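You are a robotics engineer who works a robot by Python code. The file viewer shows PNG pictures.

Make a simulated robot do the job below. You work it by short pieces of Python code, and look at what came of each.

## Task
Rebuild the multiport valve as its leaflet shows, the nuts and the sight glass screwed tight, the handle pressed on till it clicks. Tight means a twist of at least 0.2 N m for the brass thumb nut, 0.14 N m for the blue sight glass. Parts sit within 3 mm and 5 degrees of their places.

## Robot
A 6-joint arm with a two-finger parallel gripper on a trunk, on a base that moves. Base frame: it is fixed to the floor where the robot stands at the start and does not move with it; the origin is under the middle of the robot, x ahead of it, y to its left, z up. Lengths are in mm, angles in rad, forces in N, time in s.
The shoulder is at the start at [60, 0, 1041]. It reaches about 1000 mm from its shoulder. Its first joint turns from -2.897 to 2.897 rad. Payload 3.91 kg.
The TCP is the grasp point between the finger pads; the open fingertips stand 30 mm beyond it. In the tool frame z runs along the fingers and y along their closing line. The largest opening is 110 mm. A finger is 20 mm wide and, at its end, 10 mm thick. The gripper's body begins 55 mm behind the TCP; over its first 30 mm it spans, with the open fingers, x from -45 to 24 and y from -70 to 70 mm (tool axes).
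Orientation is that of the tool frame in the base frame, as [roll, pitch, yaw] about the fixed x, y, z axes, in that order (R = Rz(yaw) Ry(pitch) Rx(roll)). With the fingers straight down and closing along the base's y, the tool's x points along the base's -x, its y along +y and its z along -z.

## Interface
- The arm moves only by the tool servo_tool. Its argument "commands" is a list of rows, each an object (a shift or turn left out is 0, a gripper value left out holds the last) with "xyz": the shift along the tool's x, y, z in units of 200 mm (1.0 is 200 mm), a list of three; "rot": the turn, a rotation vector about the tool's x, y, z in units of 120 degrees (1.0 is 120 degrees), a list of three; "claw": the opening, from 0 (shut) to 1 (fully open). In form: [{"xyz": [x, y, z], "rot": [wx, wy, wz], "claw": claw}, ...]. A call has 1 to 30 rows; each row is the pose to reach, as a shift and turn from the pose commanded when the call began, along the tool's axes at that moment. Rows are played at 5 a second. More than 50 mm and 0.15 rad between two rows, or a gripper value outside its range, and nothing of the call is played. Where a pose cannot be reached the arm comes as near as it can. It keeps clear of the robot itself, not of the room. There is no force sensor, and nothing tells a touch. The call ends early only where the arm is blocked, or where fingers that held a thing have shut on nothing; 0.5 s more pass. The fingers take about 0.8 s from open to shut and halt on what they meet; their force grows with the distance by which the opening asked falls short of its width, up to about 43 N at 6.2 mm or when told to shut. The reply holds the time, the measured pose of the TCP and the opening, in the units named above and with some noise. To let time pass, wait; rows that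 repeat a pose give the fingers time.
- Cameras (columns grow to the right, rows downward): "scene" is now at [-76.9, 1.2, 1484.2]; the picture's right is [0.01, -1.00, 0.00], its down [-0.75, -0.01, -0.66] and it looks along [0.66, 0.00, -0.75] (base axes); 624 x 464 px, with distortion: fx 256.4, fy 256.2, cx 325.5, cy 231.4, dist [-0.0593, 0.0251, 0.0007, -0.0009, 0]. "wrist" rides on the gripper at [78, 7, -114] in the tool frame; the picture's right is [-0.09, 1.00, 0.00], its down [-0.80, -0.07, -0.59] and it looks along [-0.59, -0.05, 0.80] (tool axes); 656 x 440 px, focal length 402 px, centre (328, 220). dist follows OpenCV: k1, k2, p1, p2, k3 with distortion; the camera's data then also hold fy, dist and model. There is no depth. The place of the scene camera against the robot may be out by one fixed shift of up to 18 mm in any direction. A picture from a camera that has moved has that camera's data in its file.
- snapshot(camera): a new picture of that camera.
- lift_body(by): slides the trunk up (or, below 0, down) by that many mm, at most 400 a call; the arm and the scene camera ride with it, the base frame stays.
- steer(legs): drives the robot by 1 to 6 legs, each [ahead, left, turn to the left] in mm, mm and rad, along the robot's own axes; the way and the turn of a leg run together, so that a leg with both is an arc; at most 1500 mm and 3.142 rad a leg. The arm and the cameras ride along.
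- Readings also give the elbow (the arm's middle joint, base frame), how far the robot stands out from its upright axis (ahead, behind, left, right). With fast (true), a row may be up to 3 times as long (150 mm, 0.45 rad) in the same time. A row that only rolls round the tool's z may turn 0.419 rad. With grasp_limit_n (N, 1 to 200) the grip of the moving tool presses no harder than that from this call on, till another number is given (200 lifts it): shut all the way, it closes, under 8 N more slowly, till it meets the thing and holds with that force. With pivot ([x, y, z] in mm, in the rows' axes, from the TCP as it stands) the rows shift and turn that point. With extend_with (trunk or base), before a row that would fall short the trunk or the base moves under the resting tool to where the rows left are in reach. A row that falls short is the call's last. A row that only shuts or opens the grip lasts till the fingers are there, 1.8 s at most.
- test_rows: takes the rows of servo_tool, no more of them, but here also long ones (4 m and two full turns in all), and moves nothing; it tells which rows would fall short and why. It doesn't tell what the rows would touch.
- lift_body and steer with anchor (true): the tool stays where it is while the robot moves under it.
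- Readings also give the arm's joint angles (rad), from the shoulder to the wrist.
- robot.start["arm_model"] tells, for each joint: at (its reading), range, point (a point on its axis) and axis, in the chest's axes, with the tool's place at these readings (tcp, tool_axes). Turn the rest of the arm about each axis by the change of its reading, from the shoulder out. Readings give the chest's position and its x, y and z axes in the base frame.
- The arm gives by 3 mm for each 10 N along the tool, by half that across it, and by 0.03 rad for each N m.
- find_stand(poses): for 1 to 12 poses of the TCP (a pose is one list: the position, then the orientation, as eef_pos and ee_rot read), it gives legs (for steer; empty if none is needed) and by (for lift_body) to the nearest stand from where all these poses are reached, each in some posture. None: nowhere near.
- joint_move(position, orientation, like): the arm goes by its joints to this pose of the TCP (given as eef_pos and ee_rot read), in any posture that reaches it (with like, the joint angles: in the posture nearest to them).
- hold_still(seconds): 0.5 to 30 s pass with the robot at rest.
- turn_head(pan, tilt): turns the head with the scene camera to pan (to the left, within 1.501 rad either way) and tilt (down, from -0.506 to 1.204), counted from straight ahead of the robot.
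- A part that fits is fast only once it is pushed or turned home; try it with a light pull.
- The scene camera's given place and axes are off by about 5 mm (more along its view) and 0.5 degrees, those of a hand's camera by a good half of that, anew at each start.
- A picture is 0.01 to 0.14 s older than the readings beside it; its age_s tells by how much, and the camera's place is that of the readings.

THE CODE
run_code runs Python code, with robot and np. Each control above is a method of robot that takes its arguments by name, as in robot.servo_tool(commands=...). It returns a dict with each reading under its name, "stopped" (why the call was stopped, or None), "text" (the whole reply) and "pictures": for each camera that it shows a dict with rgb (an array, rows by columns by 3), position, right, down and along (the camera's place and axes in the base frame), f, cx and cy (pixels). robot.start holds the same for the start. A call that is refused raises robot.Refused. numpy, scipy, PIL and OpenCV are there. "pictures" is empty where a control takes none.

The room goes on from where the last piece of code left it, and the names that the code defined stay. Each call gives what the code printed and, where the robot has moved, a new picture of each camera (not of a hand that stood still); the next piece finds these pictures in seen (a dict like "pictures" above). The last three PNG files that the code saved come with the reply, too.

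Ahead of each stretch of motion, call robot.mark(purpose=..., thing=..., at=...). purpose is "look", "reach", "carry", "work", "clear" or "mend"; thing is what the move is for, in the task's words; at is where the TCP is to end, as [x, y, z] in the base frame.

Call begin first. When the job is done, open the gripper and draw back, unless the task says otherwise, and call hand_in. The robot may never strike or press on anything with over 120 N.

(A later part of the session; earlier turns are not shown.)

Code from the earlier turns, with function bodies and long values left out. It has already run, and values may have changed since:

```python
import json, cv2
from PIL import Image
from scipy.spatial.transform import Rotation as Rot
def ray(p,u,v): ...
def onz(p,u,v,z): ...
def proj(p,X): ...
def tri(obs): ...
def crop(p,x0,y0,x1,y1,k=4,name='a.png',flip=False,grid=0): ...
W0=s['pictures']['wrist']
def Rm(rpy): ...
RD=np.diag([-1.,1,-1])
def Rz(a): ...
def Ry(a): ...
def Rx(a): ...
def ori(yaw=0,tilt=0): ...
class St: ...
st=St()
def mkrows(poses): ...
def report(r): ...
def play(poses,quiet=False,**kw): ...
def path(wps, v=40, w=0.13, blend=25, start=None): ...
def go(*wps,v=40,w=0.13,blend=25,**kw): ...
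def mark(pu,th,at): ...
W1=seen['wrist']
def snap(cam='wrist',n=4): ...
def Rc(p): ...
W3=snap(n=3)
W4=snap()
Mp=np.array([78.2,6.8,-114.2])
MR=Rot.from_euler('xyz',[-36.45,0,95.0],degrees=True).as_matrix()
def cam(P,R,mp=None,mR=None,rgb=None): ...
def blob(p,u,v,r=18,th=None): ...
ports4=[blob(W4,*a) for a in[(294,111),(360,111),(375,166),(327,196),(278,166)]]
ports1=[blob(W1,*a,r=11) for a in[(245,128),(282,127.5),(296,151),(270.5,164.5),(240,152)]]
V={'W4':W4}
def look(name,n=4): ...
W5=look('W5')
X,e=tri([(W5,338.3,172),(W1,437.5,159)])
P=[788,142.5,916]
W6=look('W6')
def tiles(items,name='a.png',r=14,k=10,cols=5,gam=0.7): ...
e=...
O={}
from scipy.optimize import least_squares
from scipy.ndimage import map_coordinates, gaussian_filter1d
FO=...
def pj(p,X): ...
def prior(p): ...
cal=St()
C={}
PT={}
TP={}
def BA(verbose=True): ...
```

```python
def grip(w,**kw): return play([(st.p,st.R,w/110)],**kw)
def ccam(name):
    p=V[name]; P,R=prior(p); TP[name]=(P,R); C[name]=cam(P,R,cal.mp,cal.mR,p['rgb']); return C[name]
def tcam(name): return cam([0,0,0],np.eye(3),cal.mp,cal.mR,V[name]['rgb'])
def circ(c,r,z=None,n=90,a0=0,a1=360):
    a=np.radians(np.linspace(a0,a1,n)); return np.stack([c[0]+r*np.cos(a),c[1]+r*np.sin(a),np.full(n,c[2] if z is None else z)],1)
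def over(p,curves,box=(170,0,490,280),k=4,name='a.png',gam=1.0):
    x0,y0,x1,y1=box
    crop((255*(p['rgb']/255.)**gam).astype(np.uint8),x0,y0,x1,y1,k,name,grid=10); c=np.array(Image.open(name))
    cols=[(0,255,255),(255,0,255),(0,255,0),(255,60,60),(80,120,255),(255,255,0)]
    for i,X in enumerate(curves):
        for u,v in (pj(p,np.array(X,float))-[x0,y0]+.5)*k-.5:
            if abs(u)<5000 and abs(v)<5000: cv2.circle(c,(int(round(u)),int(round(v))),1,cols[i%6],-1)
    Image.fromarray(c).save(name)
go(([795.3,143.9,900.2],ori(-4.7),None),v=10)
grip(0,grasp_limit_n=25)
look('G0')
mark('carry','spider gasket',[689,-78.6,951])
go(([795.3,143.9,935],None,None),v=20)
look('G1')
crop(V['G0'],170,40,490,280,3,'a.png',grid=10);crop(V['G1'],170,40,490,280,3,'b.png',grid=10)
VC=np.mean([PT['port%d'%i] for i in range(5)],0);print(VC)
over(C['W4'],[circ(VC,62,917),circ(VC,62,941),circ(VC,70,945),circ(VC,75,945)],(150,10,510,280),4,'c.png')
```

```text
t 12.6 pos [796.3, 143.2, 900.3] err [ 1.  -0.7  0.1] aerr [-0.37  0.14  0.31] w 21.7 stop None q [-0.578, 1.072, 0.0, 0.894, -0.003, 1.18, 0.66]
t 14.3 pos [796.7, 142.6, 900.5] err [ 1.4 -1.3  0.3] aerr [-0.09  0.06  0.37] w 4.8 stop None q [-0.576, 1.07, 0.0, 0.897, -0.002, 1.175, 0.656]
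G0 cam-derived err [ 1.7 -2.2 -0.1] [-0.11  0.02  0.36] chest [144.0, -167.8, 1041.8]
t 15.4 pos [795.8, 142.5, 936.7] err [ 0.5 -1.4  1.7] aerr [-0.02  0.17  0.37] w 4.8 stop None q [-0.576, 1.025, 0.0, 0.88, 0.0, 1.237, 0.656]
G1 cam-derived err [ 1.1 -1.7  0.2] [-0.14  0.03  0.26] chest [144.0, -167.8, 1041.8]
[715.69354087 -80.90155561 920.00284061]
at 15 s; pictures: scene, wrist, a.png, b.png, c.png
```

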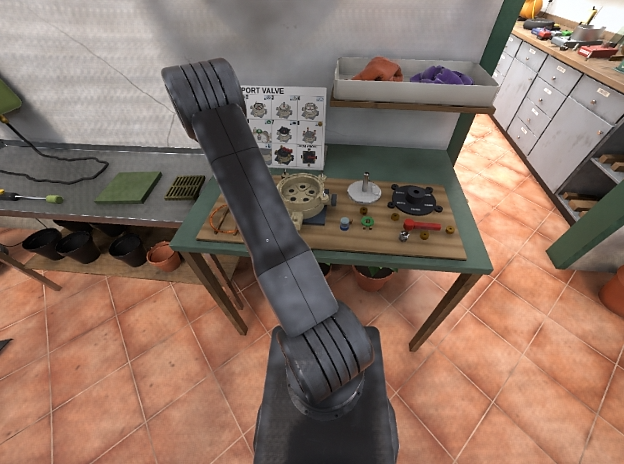

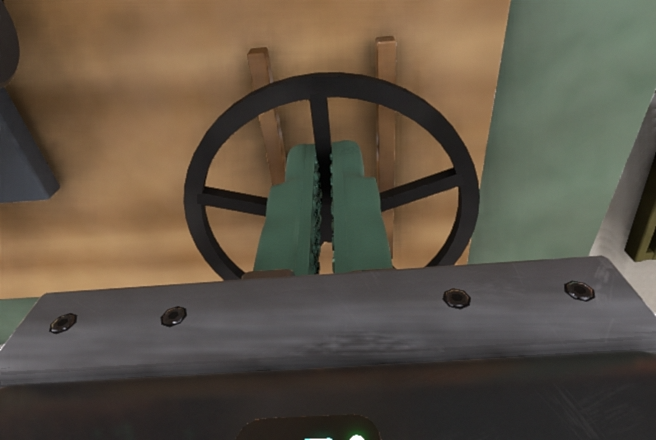

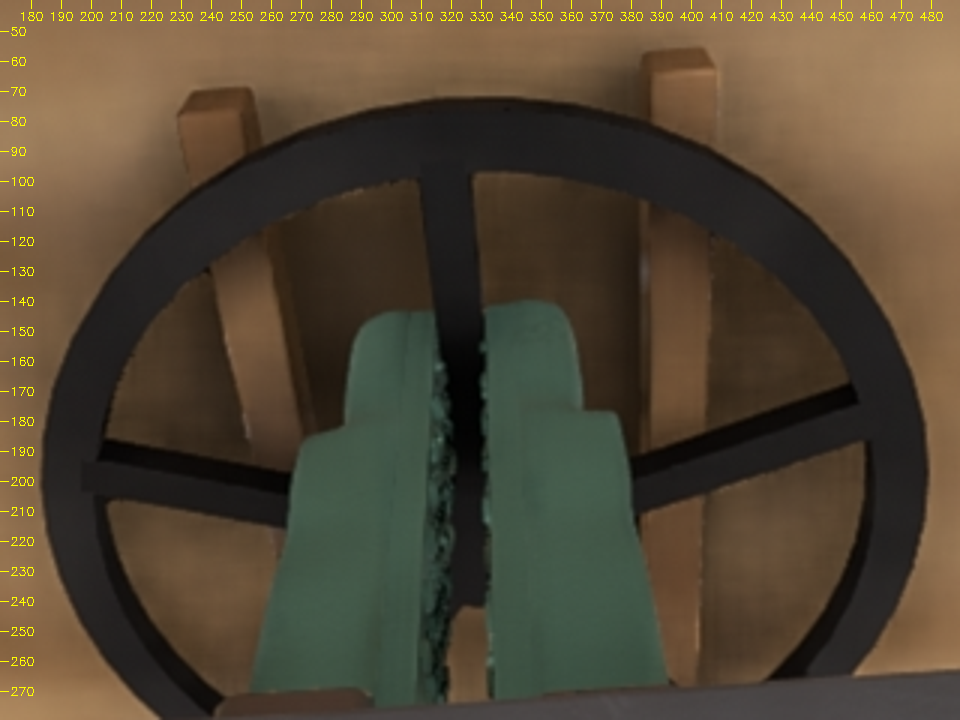

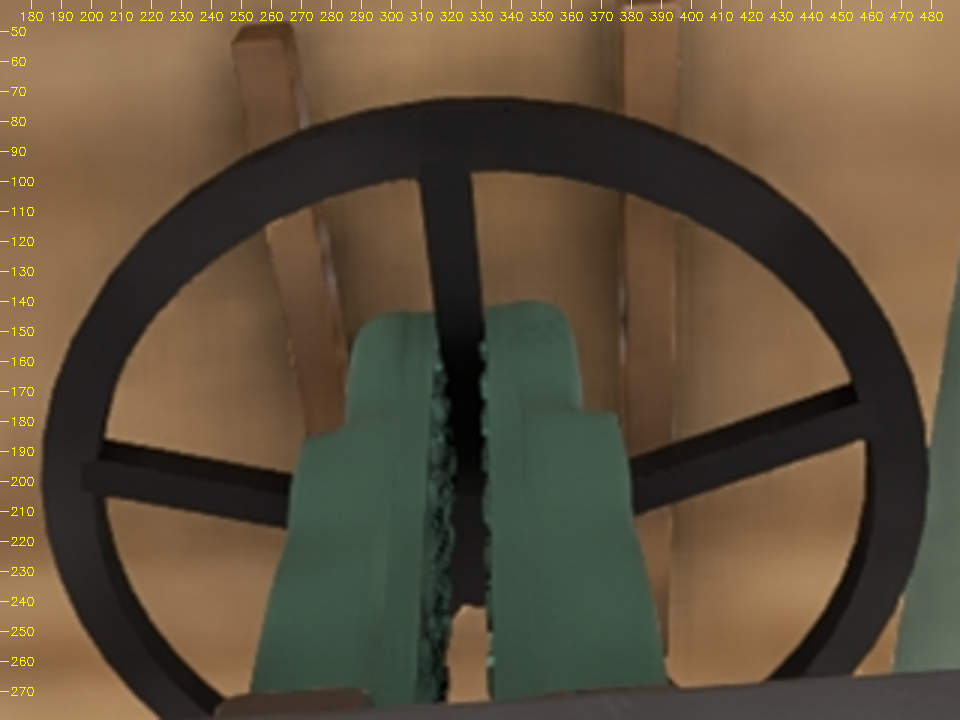

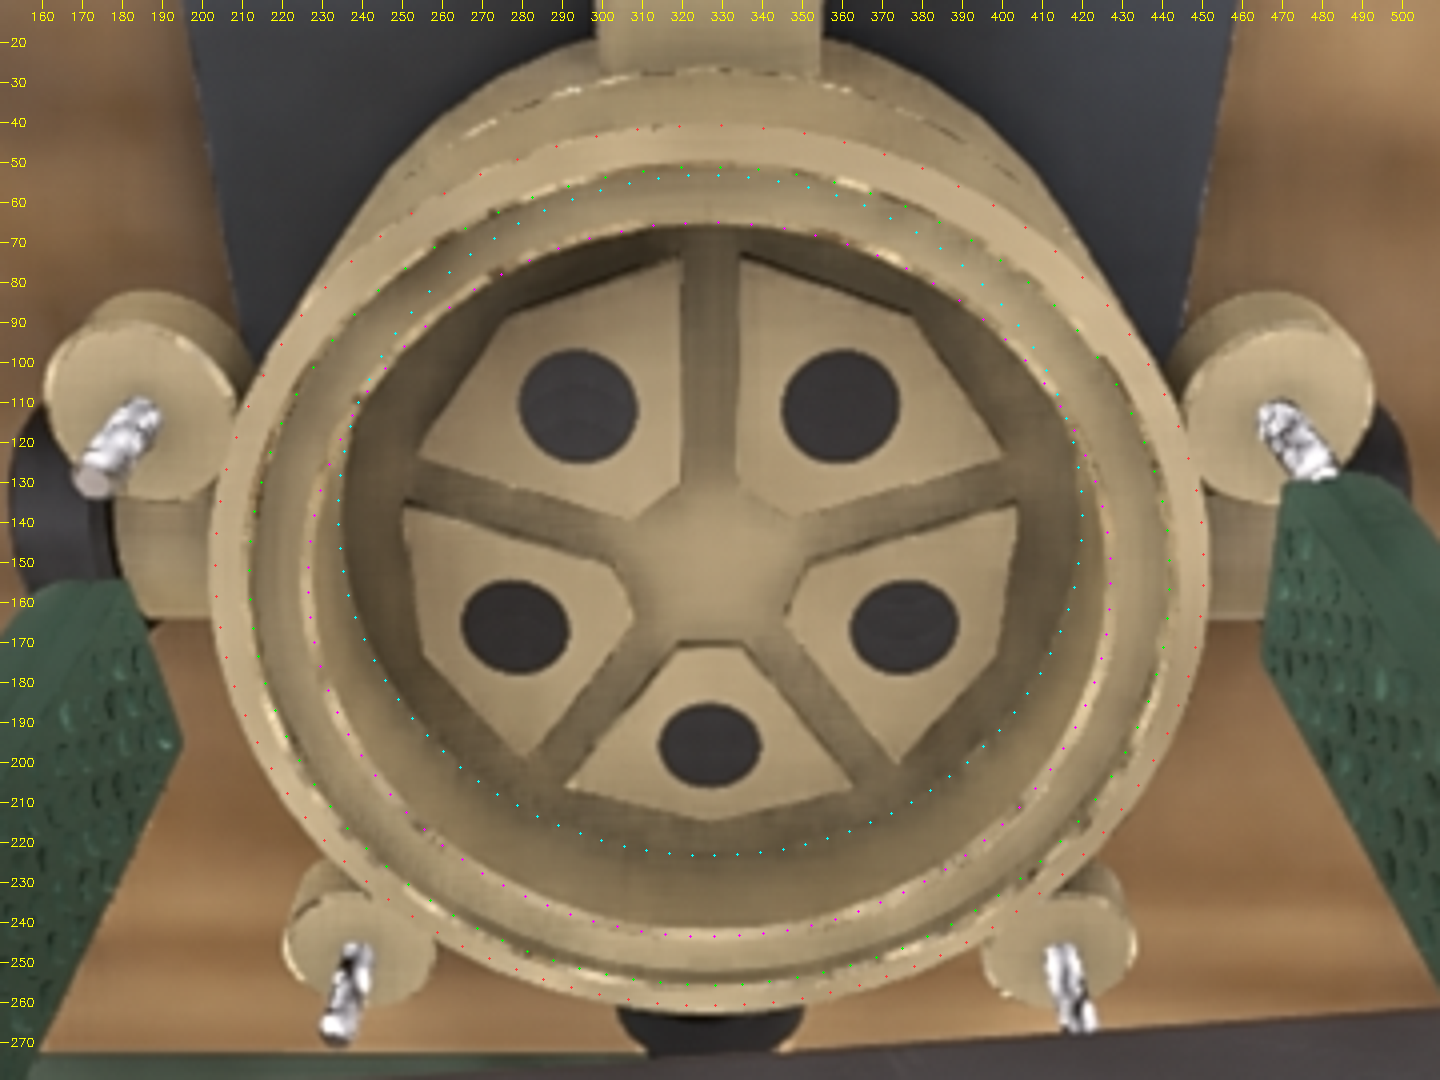

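```python
def edges(p,X,rng=4,chan=None,sign=0,mask=None,minG=3,sig=0.7):
    uv=pj(p,X); t=np.gradient(uv,axis=0); t/=np.linalg.norm(t,axis=1)[:,None]; n=np.stack([t[:,1],-t[:,0]],1)
    ss=np.arange(-rng-1.5,rng+1.51,0.1); im=p['rgb'].astype(float)
    ims=[im[...,k] for k in range(3)] if chan is None else [im@np.array(chan,float)]
    Q=uv[:,None,:]+ss[None,:,None]*n[:,None,:]
    G=np.array([gaussian_filter1d(map_coordinates(i,[Q[...,1],Q[...,0]],order=1,mode='nearest'),sig*10,axis=1,order=1)*10 for i in ims])
    g=np.sqrt((G**2).mean(0)) if sign==0 else sign*G.mean(0)
    g=g[:,15:-15]; j=g.argmax(1); ok=(g.max(1)>minG)&(j>0)&(j<g.shape[1]-1)
    E=uv+ss[15:-15][j][:,None]*n
    ok&=(E[:,0]>2)&(E[:,0]<653)&(E[:,1]>2)&(E[:,1]<291-E[:,0]*0.068)
    if mask is not None: ok&=mask(E[:,0],E[:,1])
    return E,n,ok
def fit(model,x0,sd,rngs=(5,3,2),show=None,**kw):
    # model(x) -> list of (cam, points[, edge options])
    x0=np.array(x0,float);x=x0.copy();sd=np.array(sd,float)
    for rg in rngs:
        Es=[edges(m[0],m[1],rg,**{**kw,**(m[2] if len(m)>2 else {})}) for m in model(x)]
        def f(x): return np.concatenate([(((pj(m[0],m[1])-E)*n).sum(1))[ok] for m,(E,n,ok) in zip(model(x),Es)]+[(x-x0)/sd])
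        so=least_squares(f,x,loss='cauchy',f_scale=0.5,x_scale=sd); x=so.x
    res=so.fun[:-len(x)]
    print('fit',x.round(2),'n',len(res),'med',np.median(abs(res)).round(2))
    return x
def toolpose(x): return Rot.from_euler('xyz',[x[3],x[4],x[5]],degrees=True).as_matrix(),np.array(x[:3])
def tf(x,X): R,t=toolpose(x); return np.array(X)@R.T+t
def hcam(name): return cam([0,0,0],RD,cal.mp,cal.mR,V[name]['rgb'])   # hand frame: TCP origin, axes like the base's at yaw 0
def seg(a,b,n=10): return np.linspace(a,b,n)
def gask(x,h):
    L=[circ([0,0,0],x[6],0,25,60,125),circ([0,0,0],x[6],0,25,235,300),circ([0,0,0],x[6],-6,25,150,205),circ([0,0,0],x[7],0,12,150,172),circ([0,0,0],x[7],0,12,188,210)]
    for a,sg,r0 in[(180,1,42),(180,-1,42),(108,-1,28),(252,1,28)]: L.append(seg([r0,sg*3,0],[50,sg*3,0])@Rz(a).T)
    return [(h,tf(x,X)) for X in L]
h=hcam('G1')
xg=fit(lambda x:gask(x,h),[26,0,-26,0,0,0,60,54],[5,5,3,2,2,3,2,2])
over(h,[m[1] for m in gask(xg,h)],name='b.png')
print([np.degrees(np.arctan2(*(PT['port%d'%i]-VC)[1::-1])).round(2) for i in range(5)])
VY=-4.9
P=VC-Rz(VY)@[xg[0],xg[1],0]
go(([790,130,1012],ori(VY),None),([P[0],P[1],1012],None,None),([P[0],P[1],983],None,None,20),blend=22)
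look('G2')
crop(V['G2'],150,0,510,280,4,'a.png',grid=10)
```

```text
fit [ 26.38  -0.1  -26.13   0.32   0.53  -0.17  62.11  55.26] n 135 med 0.19
[np.float64(-148.81), np.float64(139.01), np.float64(66.93), np.float64(-4.81), np.float64(-77.08)]
t 18.0 pos [691.3, -80.7, 982.7] err [ 1.9 -2.2 -0.3] aerr [-0.2   0.07 -0.  ] w 4.8 stop None q [-0.305, 0.625, 0.0, 1.496, -0.002, 1.021, 0.396]
G2 cam-derived err [ 1.6 -2.3 -0.8] [-0.03  0.08 -0.06] chest [142.7, -167.9, 1040.4]
at 18 s; pictures: scene, wrist, b.png, a.png
```

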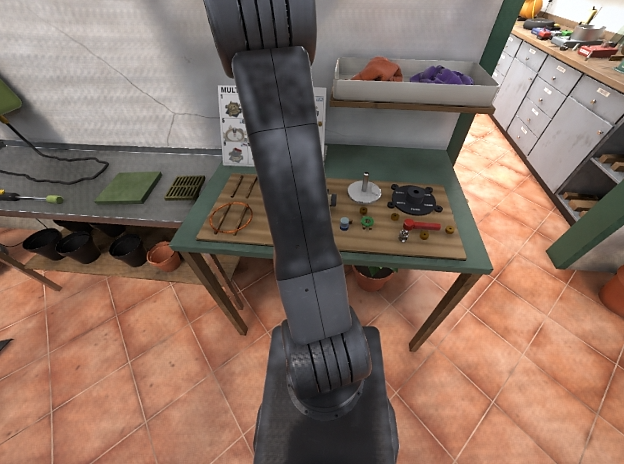

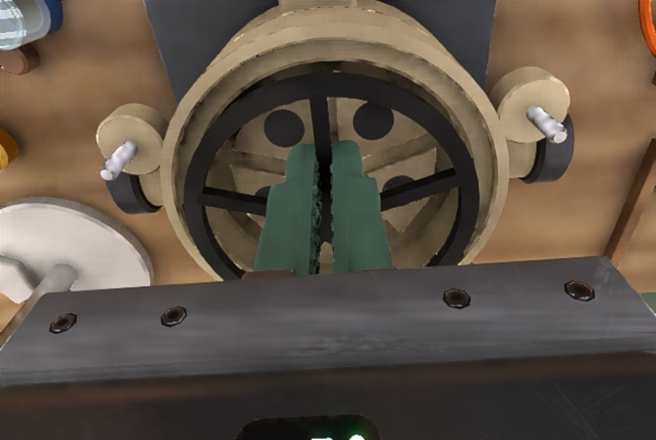

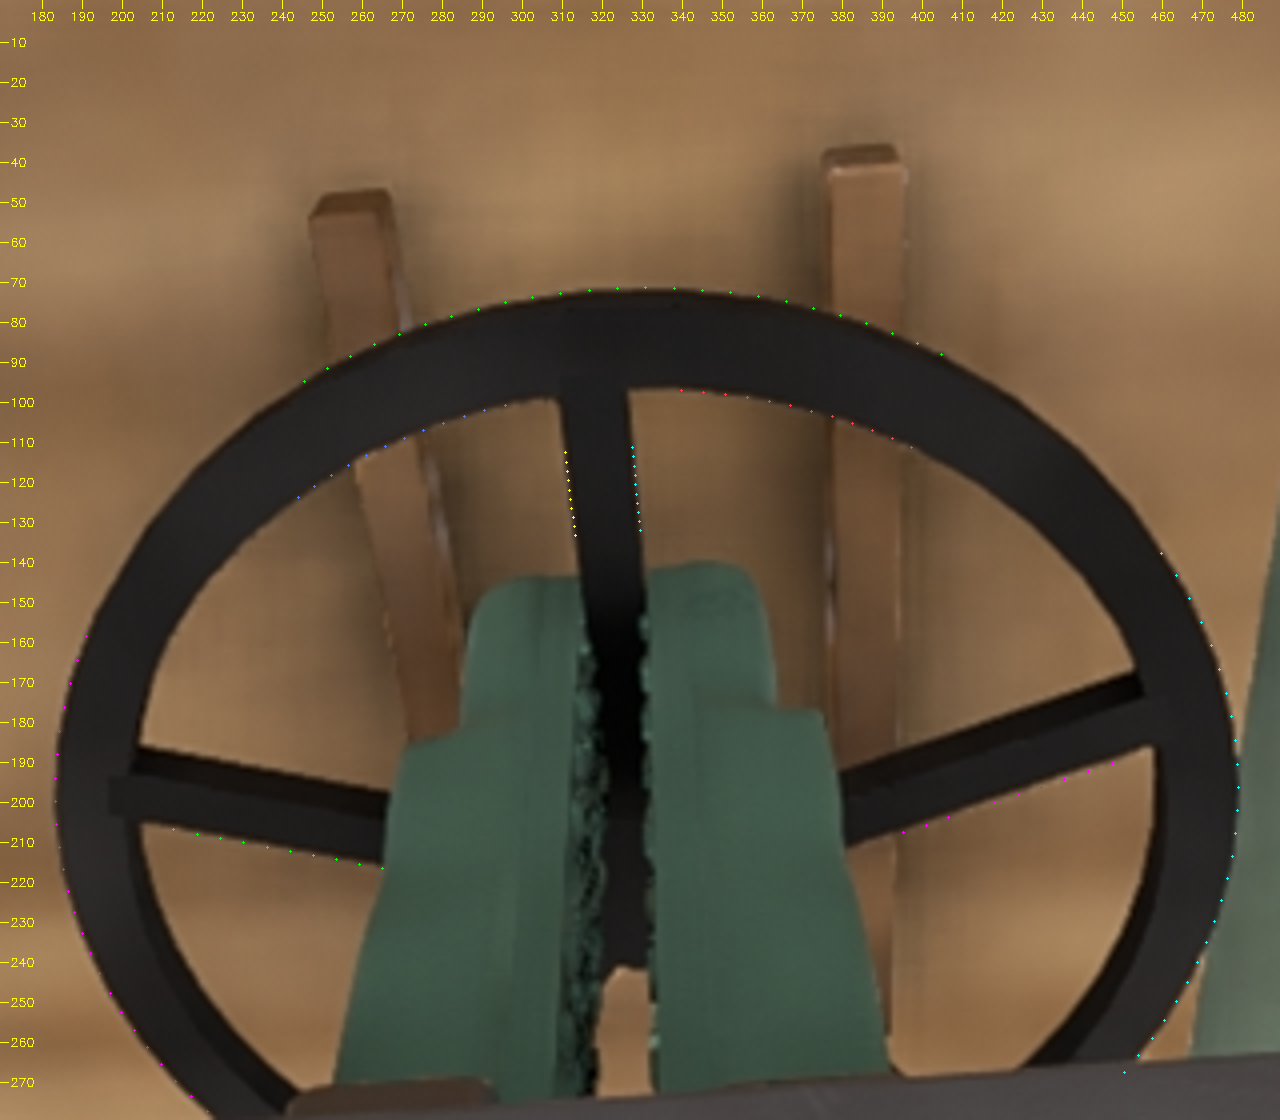

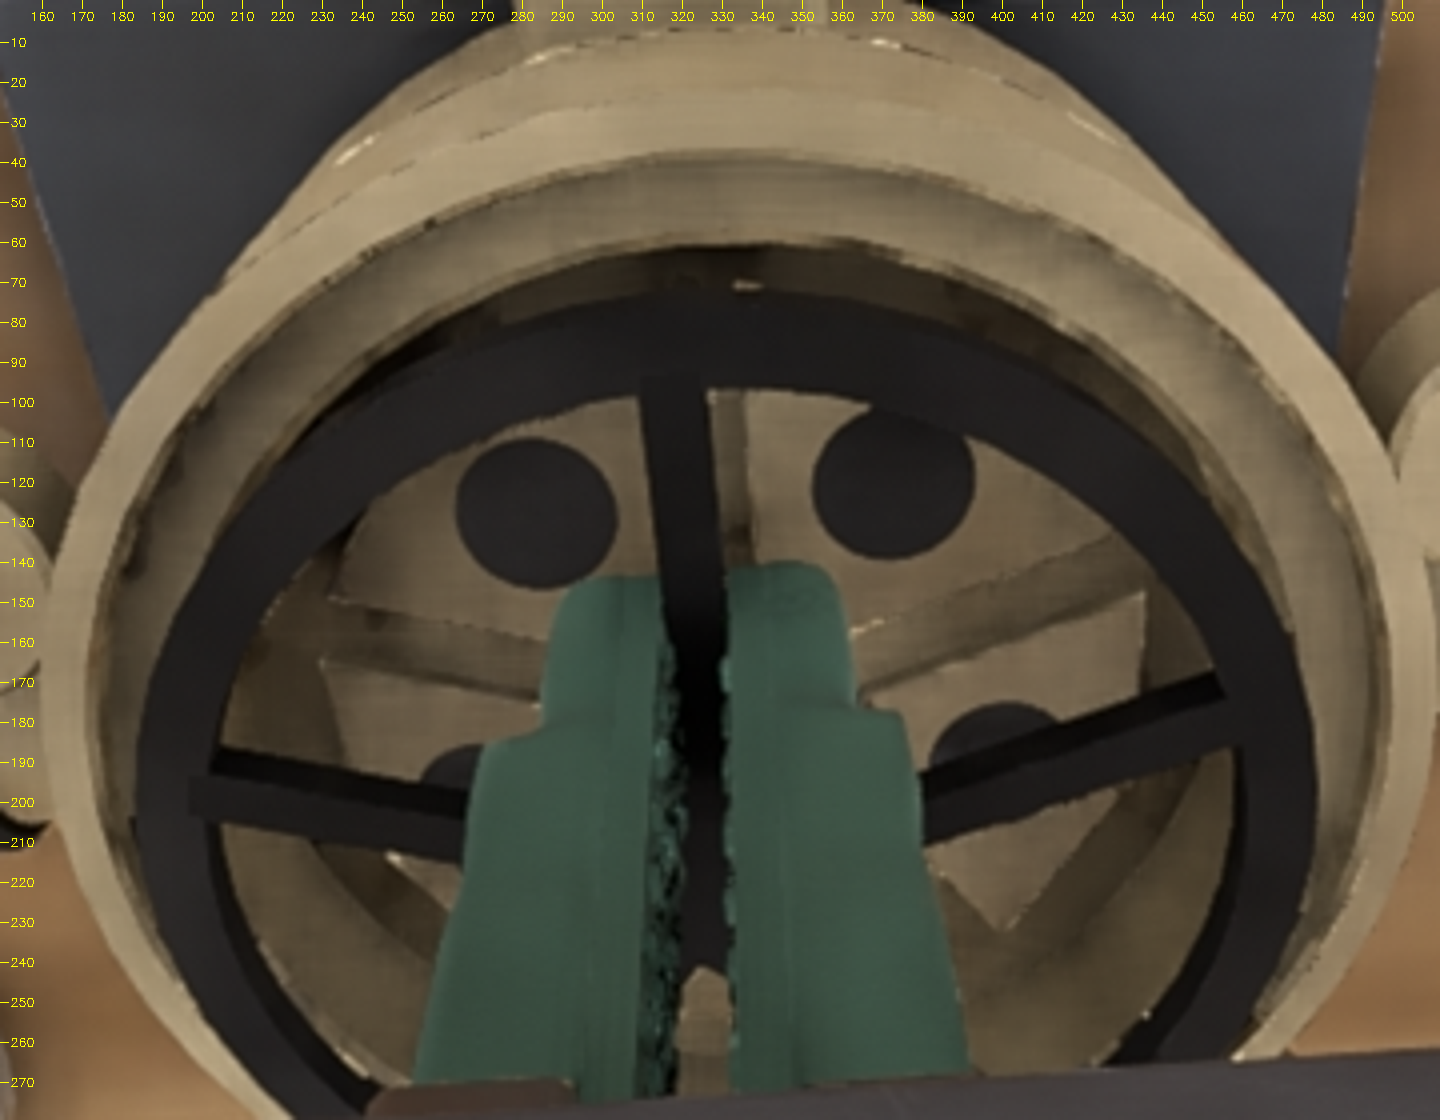

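```python
g2=ccam('G2')
def vw(X): return np.array(X,float)@Rz(VY).T+[VC[0],VC[1],0]      # valve frame -> base
def wv(X): return (np.array(X,float)-[VC[0],VC[1],0])@Rz(VY)
def pol(r,a,z=0): return np.array([r*np.cos(np.radians(a)),r*np.sin(np.radians(a)),z])
def adj(name,d):
    P,R=prior(V[name]); return P+d[:3],Rot.from_rotvec(np.radians(d[3:6])).as_matrix()@R
def acam(name,d): return cam(*adj(name,d),cal.mp,cal.mR,V[name]['rgb'])
for a,b in[((184.5,112),(185,141)),((469,113),(337,137.5)),((239,247),(222.5,195)),((414.5,247),(321.5,193))]:
    X=wv(tri([(C['W4'],*a),(C['W1'],*b)])[0]); print(X.round(1),np.hypot(*X[:2]).round(1),np.degrees(np.arctan2(X[1],X[0])).round(1))
def m1(x):
    c=acam('G2',x); rp,Rl,af,ar,rl,zl,ro,rb,zb,zf=x[6:]; L=[];w4=C['W4'];w1=C['W1']
    for a in range(0,360,72): L+=[(w,vw(circ(pol(35,a),rp,920,24))) for w in(w4,w1)]
    L+=[(c,vw(circ(pol(35,-144),rp,920,24,60,330))),(c,vw(circ(pol(35,144),rp,920,24,-140,110))),(c,vw(circ(pol(35,72),rp,920,12,140,250)))]
    for sg in(1,-1):
        for w in(w4,c):
            L.append((w,vw(circ(pol(Rl,sg*af),rl,zl,20,sg*60,sg*135))))
            L.append((w,vw(circ(pol(Rl,sg*af),rl,zl,8,sg*-35,sg*10))))
            L.append((w,vw(circ([0,0],ro,zl,20,sg*58,sg*78))))
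        L.append((w4,vw(circ(pol(Rl,sg*ar),rl,zl,20,sg*60,sg*135))))
    L.append((w4,vw(circ([0,0],ro,zl,20,-25,25)))); L.append((w1,vw(circ([0,0],ro,zl,20,-25,25))))
    for w in(w4,c): L.append((w,vw(circ([0,0],rb,zb,30,150,210))))
    L.append((c,vw(circ([0,0],rb,zf,10,-115,-90))))
    return L
x=fit(m1,[0]*6+[10,89,113,45,14,945.5,75.5,62.5,940,916],[.3]*3+[.06]*3+[1,1,1,1,1,1,1,1,1,1],rngs=(4,3,2,1.5))
P,R=adj('G2',x); print(P-st.p,'gasket centre in valve frame',wv(P+R@RD.T@xg[:3]))
over(acam('G2',x),[m[1] for m in m1(x)],(80,0,590,280),3)
```

```text
[-37.7 -80.  945.5] 88.4 -115.2
[-37.   80.1 944.7] 88.2 114.8
[ 61.3 -62.2 945.7] 87.3 -45.4
[ 61.   62.3 946.2] 87.2 45.6
fit [-3.4000e-01  7.1000e-01 -3.2000e-01  2.0000e-02  2.3000e-01 -3.0000e-02
  9.2400e+00  8.7990e+01  1.1518e+02  4.5210e+01  1.3020e+01  9.4590e+02
  7.5800e+01  6.1610e+01  9.4004e+02  9.1600e+02] n 616 med 0.2
[ 1.42366746 -1.49286509 -0.86732858] gasket centre in valve frame [  1.40838698  -1.44739351 955.86125218]
at 18 s; pictures: a.png
```

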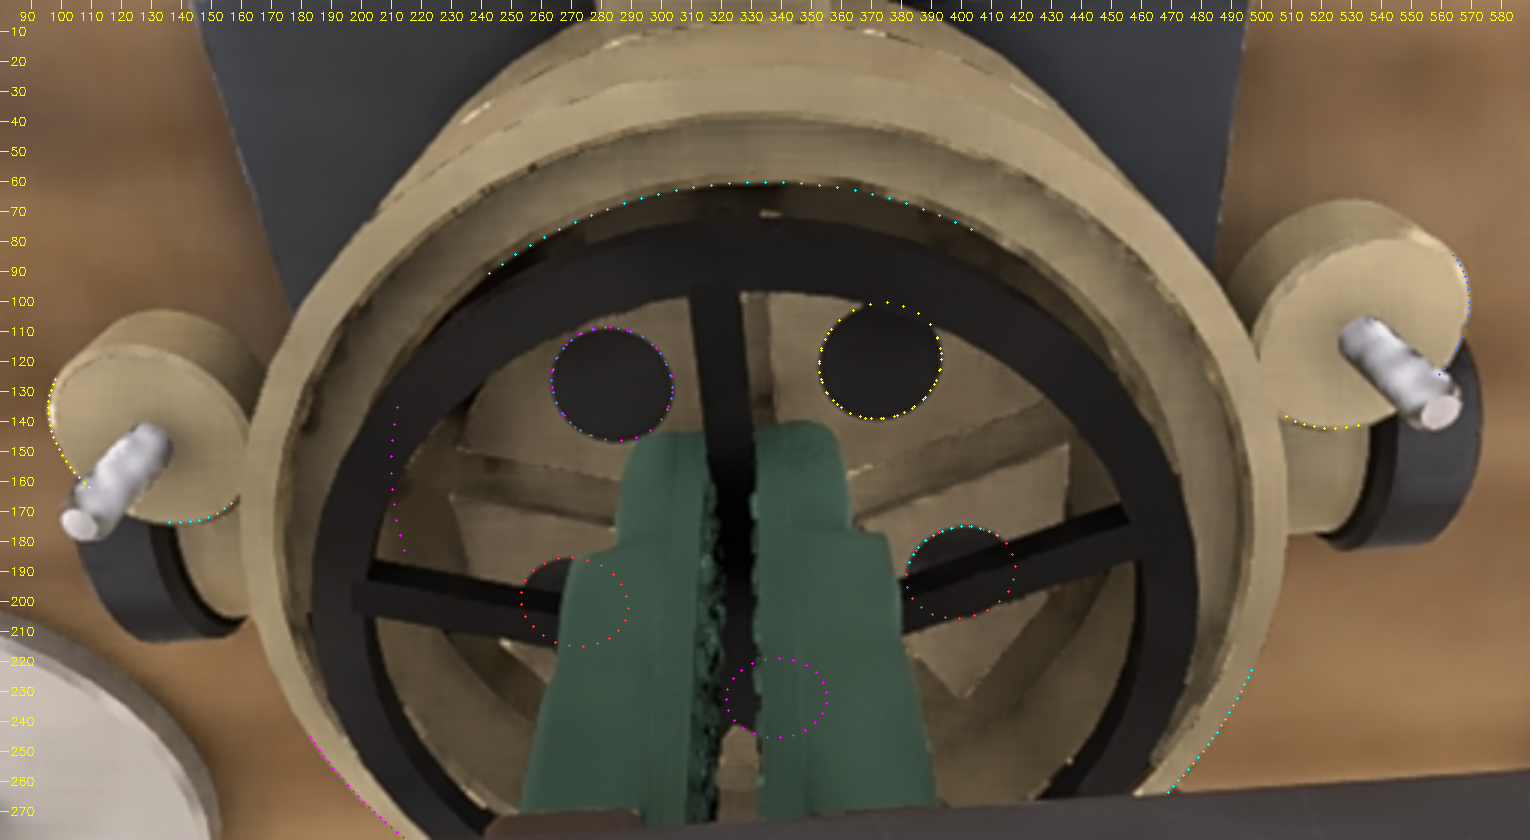

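```python
def m2(x):
    L=[]
    for w in('W5','W6'):
        c=C[w];L+=[(c,circ(x,x[3],None,25,50,100)),(c,circ(x,x[3],None,25,250,300)),(c,circ(x,x[3],x[2]-x[5],25,145,200)),(c,circ(x,x[4],None,12,145,167)),(c,circ(x,x[4],None,12,183,205))]
    L+=[(C['W5'],circ(x,x[3],None,30,-50,40)),(C['W5'],circ(x,x[4],x[2]-x[5],20,-30,20)),(C['W1'],circ(x,x[3],None,30,-60,10)),(C['W1'],circ(x,x[3],x[2]-x[5],30,170,240))]
    return L
x=fit(m2,[822.4,141.2,874,61.5,55,6],[2]*6)
over(C['W5'],[m[1] for m in m2(x)],name='b.png')
over(C['W4'],[circ(VC,61,917),circ(VC,63,917),circ(VC,61,941),circ(VC,63,941)],(210,50,450,260),6,'a.png',gam=0.8)
```

```text
fit [821.59 141.14 876.11  61.25  54.33   5.51] n 294 med 0.21
at 18 s; pictures: b.png, a.png
```

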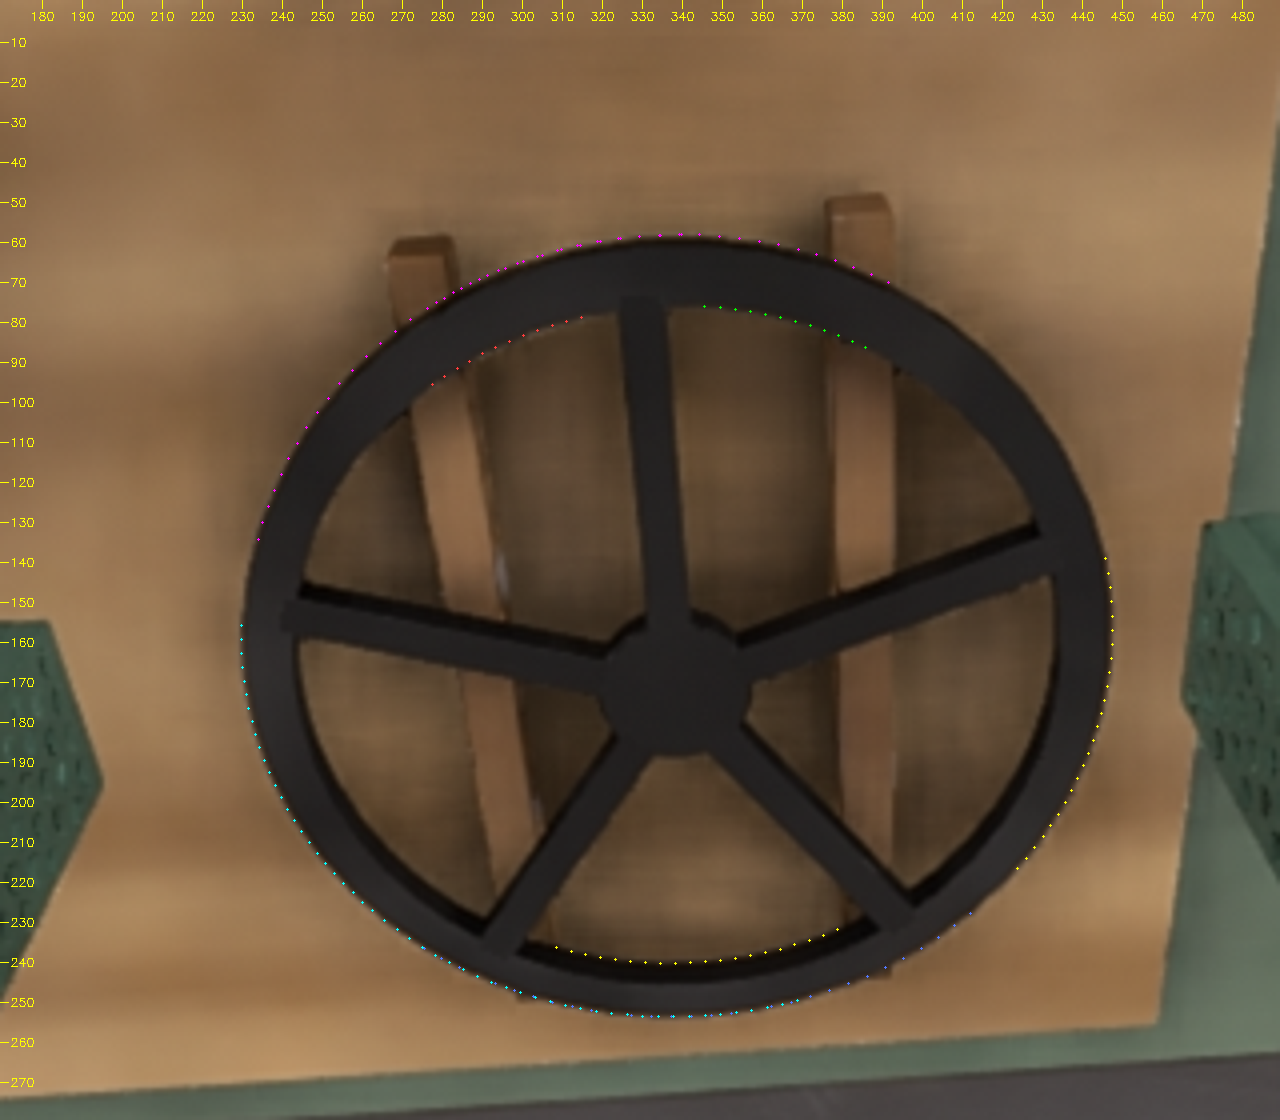

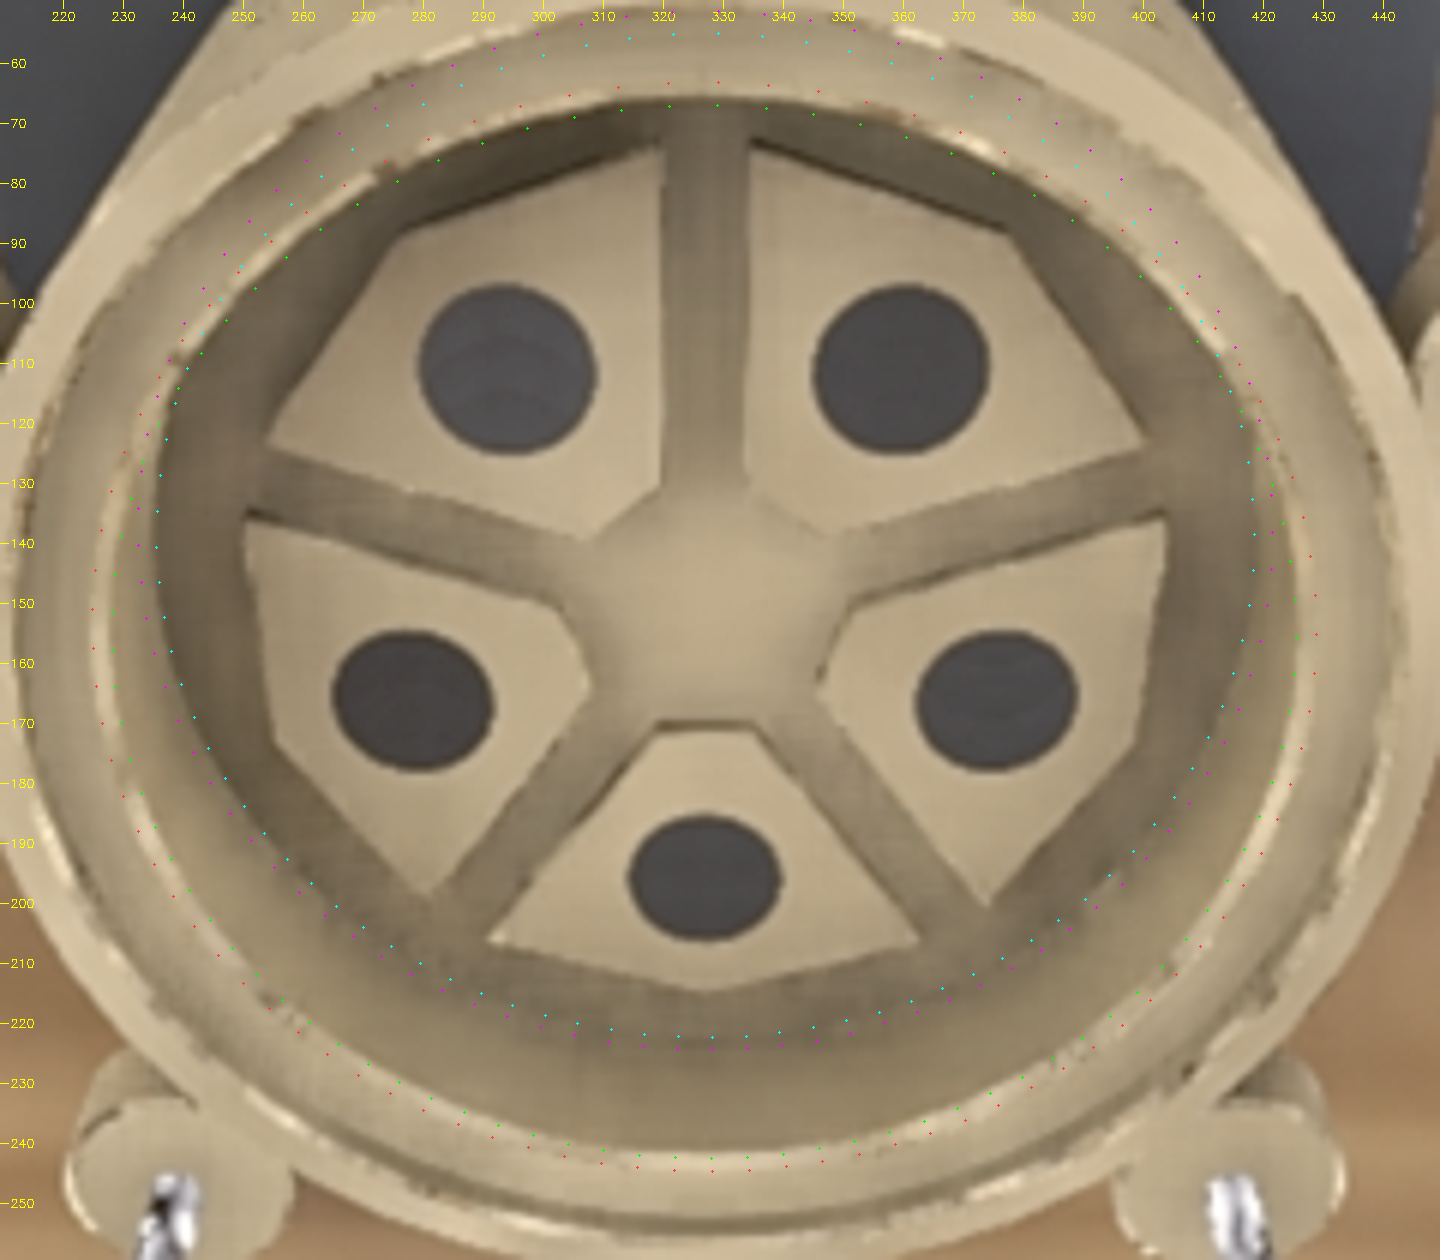

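```python
xg=fit(lambda x:gask(x,h),[24.8,0,-24,0,0,0,61.15,54.3],[5,5,5,.1,.1,3,.01,2])
def vcurves(ports=True,bore=True):
    L=[]
    if ports: L+=[circ(pol(35,-144),9.2,920,24,60,330),circ(pol(35,144),9.2,920,24,-140,110)]
    for sg in(1,-1):
        L+=[circ(pol(88,sg*115.1),13,946,20,sg*70,sg*135),circ(pol(88,sg*115.1),13,946,10,sg*-35,sg*10),circ([0,0],75.8,946,20,sg*58,sg*78)]
    if bore: L.append(circ([0,0],61.6,940,30,150,210))
    return [vw(X) for X in L]
def loc(name,curves,d0=None,show=True,sd=(.3,.06),rngs=(5,3,2,1.5),**kw):
    x=fit(lambda x:[(acam(name,x),X) for X in curves],[0]*6 if d0 is None else d0,[sd[0]]*3+[sd[1]]*3,rngs=rngs,**kw)
    P,R=adj(name,x); TP[name]=(P,R); C[name]=acam(name,x)
    print(name,'true',P.round(2),'minus cmd',(P-V[name]['cmdp']).round(2),np.degrees(Rot.from_matrix(R@V[name]['cmdR'].T).as_rotvec()).round(2))
    if show: over(C[name],curves,(60,0,610,290),3)
    return P,R
P,R=loc('G2',vcurves()); e=P+R@RD.T@xg[:3]-VC; print(e)
go(([st.p[0]-e[0],st.p[1]-e[1],973],None,None),v=6)
look('G3')
P,R=loc('G3',vcurves(bore=False)); e=P+R@RD.T@xg[:3]-VC; print(e)
```

```text
fit [ 2.486e+01  5.000e-02 -2.405e+01  2.400e-01  2.000e-02 -1.000e-01
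  6.115e+01  5.433e+01] n 135 med 0.2
fit [-0.32  0.72 -0.2   0.03  0.25 -0.04] n 171 med 0.2
G2 true [690.86 -80.03 982.25] minus cmd [ 1.44 -1.48 -0.75] [-0.09  0.32 -0.07]
[-0.20008386 -1.27419887 38.05620136]
t 18.9 pos [692.4, -79.9, 974.1] err [ 2.8 -2.6  1.1] aerr [-0.21 -0.04 -0.  ] w 4.8 stop None q [-0.309, 0.641, 0.0, 1.503, 0.0, 0.998, 0.398]
G3 cam-derived err [ 2.4 -1.4  0.2] [-0.06 -0.01  0.01] chest [142.7, -167.9, 1040.4]
fit [-0.56  0.83 -0.27  0.01  0.49 -0.15] n 129 med 0.22
G3 true [691.66 -78.45 973.39] minus cmd [ 2.05 -1.18  0.39] [-0.13  0.47 -0.15]
[ 0.54293699  0.25454714 29.14239167]
at 19 s; pictures: scene, wrist, a.png
```

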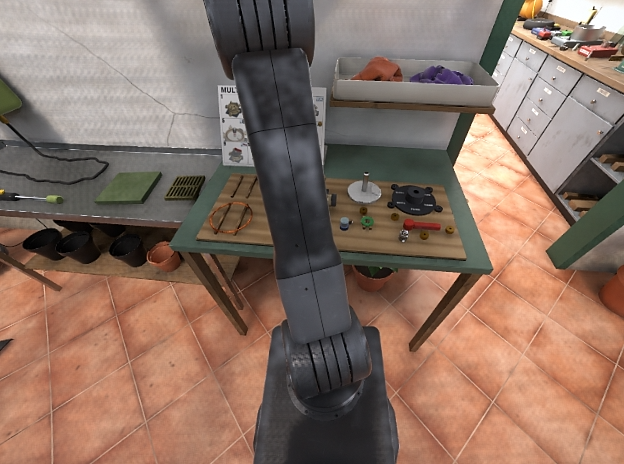

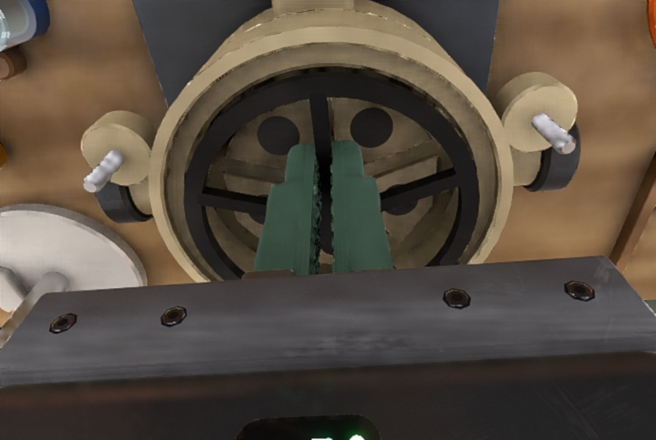

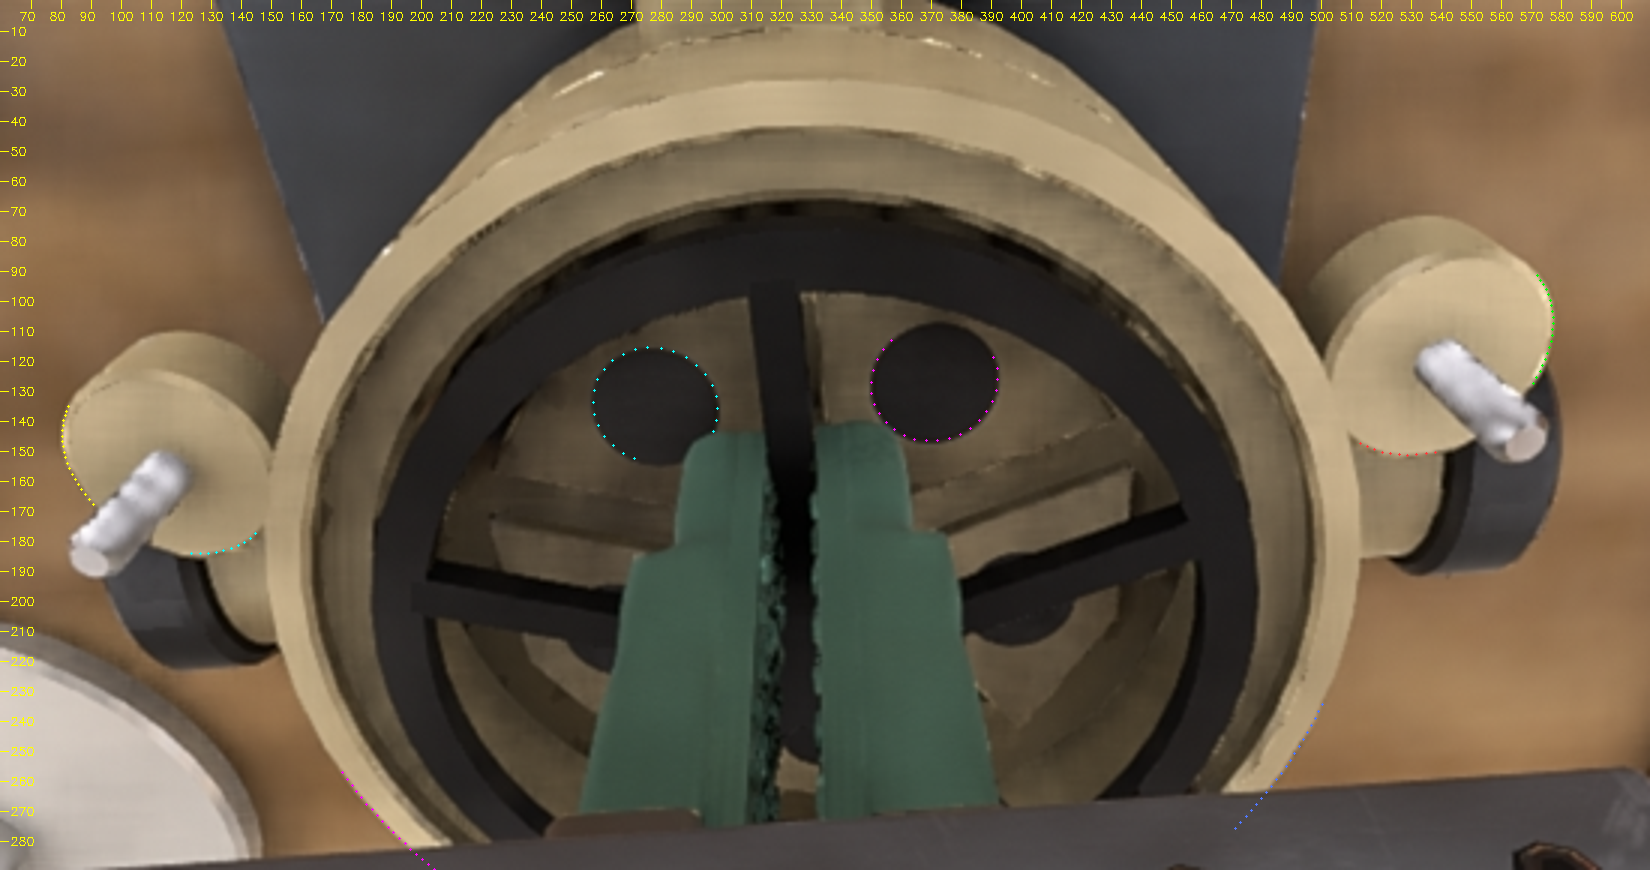

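```python
np.set_printoptions(suppress=True,linewidth=160)
go(([st.p[0]-0.6,st.p[1]-0.15,961],None,None),v=5)
look('G4')
h=hcam('G4');fit(lambda x:gask(x,h)[3:],xg,[5,5,5,3,3,3,.01,.01])
P,R=loc('G4',vcurves(bore=False)); e=P+R@RD.T@xg[:3]-VC; print(e)
```

```text
t 20.0 pos [691.0, -78.6, 962.0] err [ 2.  -1.2  1. ] aerr [-0.15  0.01  0.11] w 4.8 stop None q [-0.309, 0.656, 0.0, 1.517, -0.002, 0.969, 0.398]
G4 cam-derived err [ 2.1 -1.7  1. ] [-0.1  -0.07  0.01] chest [142.8, -167.9, 1040.4]
fit [ 25.16   0.42 -24.96   0.61   0.42   0.43  61.15  54.33] n 54 med 0.21
fit [-0.53  0.29 -0.27  0.01  0.7  -0.23] n 99 med 0.2
G4 true [690.5  -78.59 961.74] minus cmd [ 1.48 -1.16  0.74] [-0.12  0.67 -0.17]
[-0.70700342  0.11458452 17.40512886]
at 20 s; pictures: scene, wrist, a.png
```

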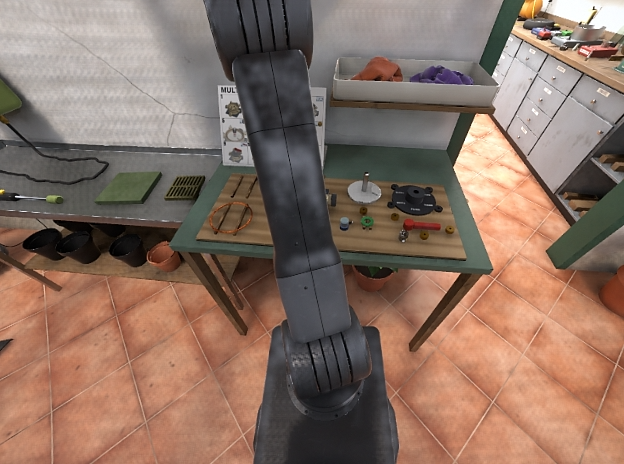

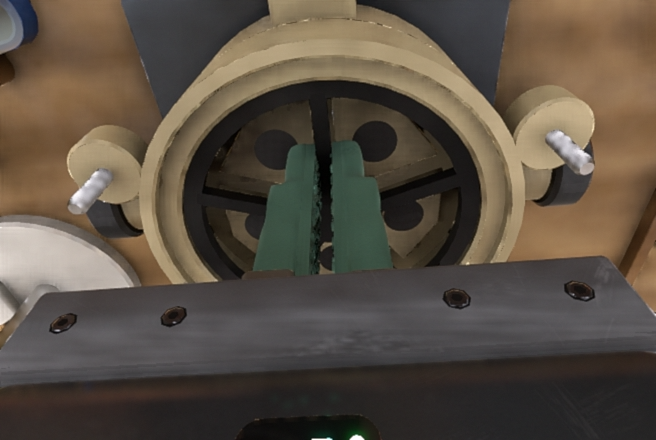

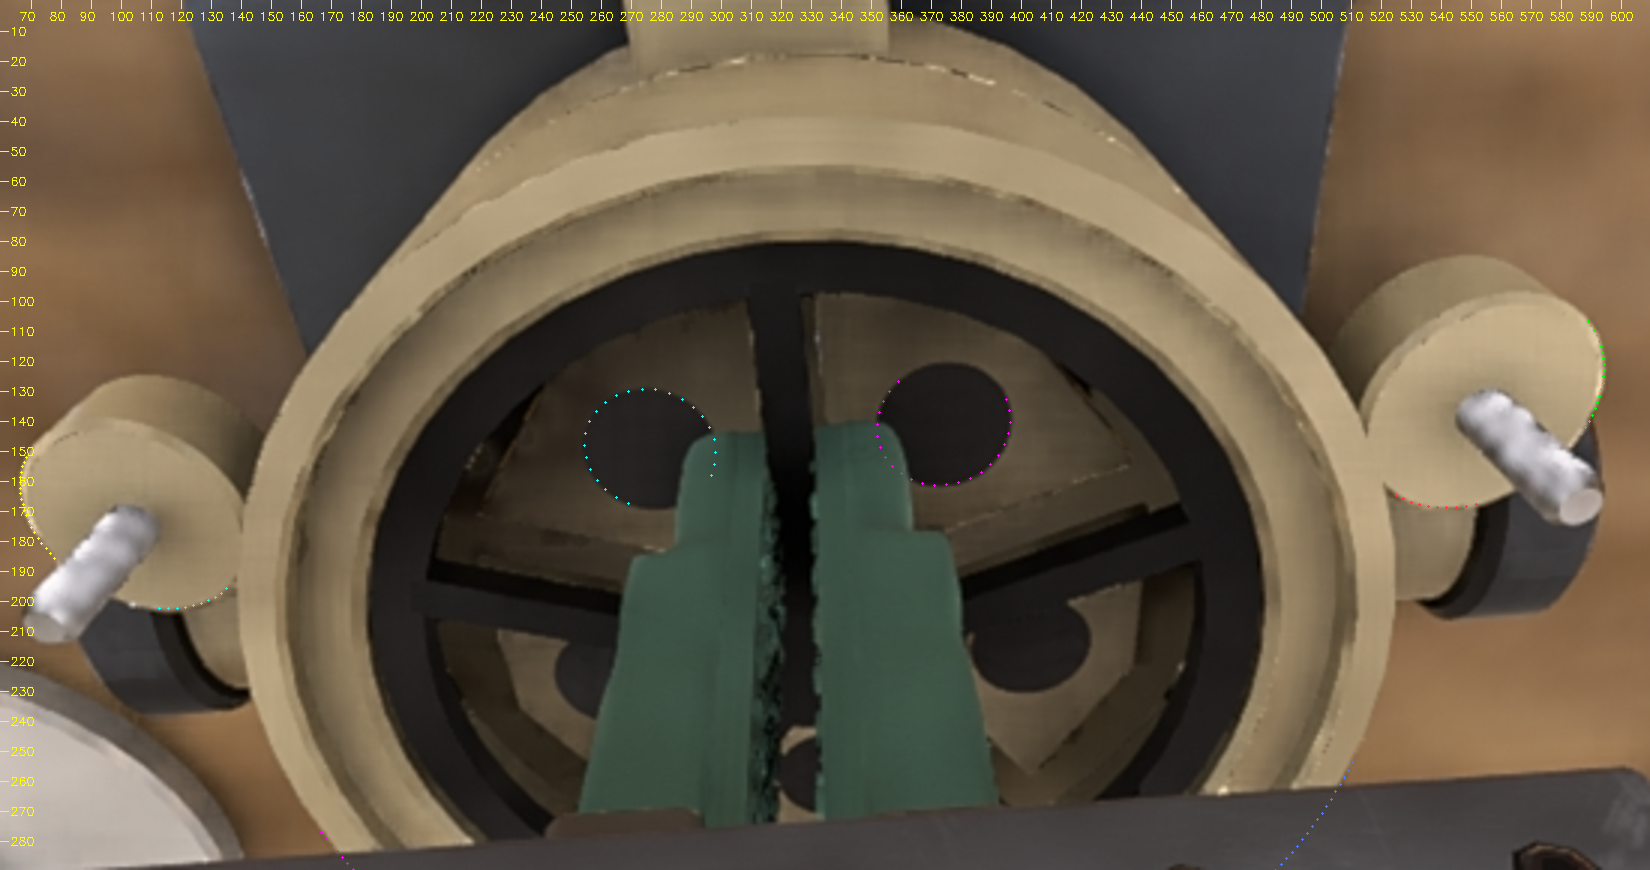

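```python
go(([st.p[0]+0.2,st.p[1],949.6],None,None),v=6)
look('G5')
mark('clear','spider gasket',[st.p[0],st.p[1],1010])
grip(14)
go(([st.p[0],st.p[1],975],None,20,20),([st.p[0]+5,st.p[1]-8,1015],None,70))
look('G6')
crop(V['G5'],120,30,540,280,3,'a.png',grid=10);crop(V['G6'],150,10,510,280,4,'b.png',grid=10)
```

```text
t 20.9 pos [690.3, -79.4, 951.1] err [ 1.1 -2.   1.5] aerr [-0.16 -0.1   0.11] w 4.8 stop None q [-0.309, 0.672, 0.0, 1.527, -0.002, 0.941, 0.398]
G5 cam-derived err [ 0.6 -1.5  1.8] [-0.07 -0.03 -0.03] chest [143.1, -167.8, 1040.4]
t 21.7 pos [689.6, -79.4, 951.0] err [ 0.4 -2.   1.4] aerr [-0.15  0.01  0.11] w 14.1 stop None q [-0.309, 0.672, 0.0, 1.527, -0.002, 0.941, 0.398]
t 23.1 pos [694.4, -86.8, 1017.3] err [ 0.2 -1.4  2.3] aerr [-0.14  0.07  0.11] w 69.7 stop None q [-0.288, 0.583, 0.0, 1.45, -0.002, 1.11, 0.377]
G6 cam-derived err [ 1.5 -1.6  1.6] [-0.09  0.02  0.08] chest [142.7, -167.9, 1040.4]
at 23 s; pictures: scene, wrist, a.png, b.png
```

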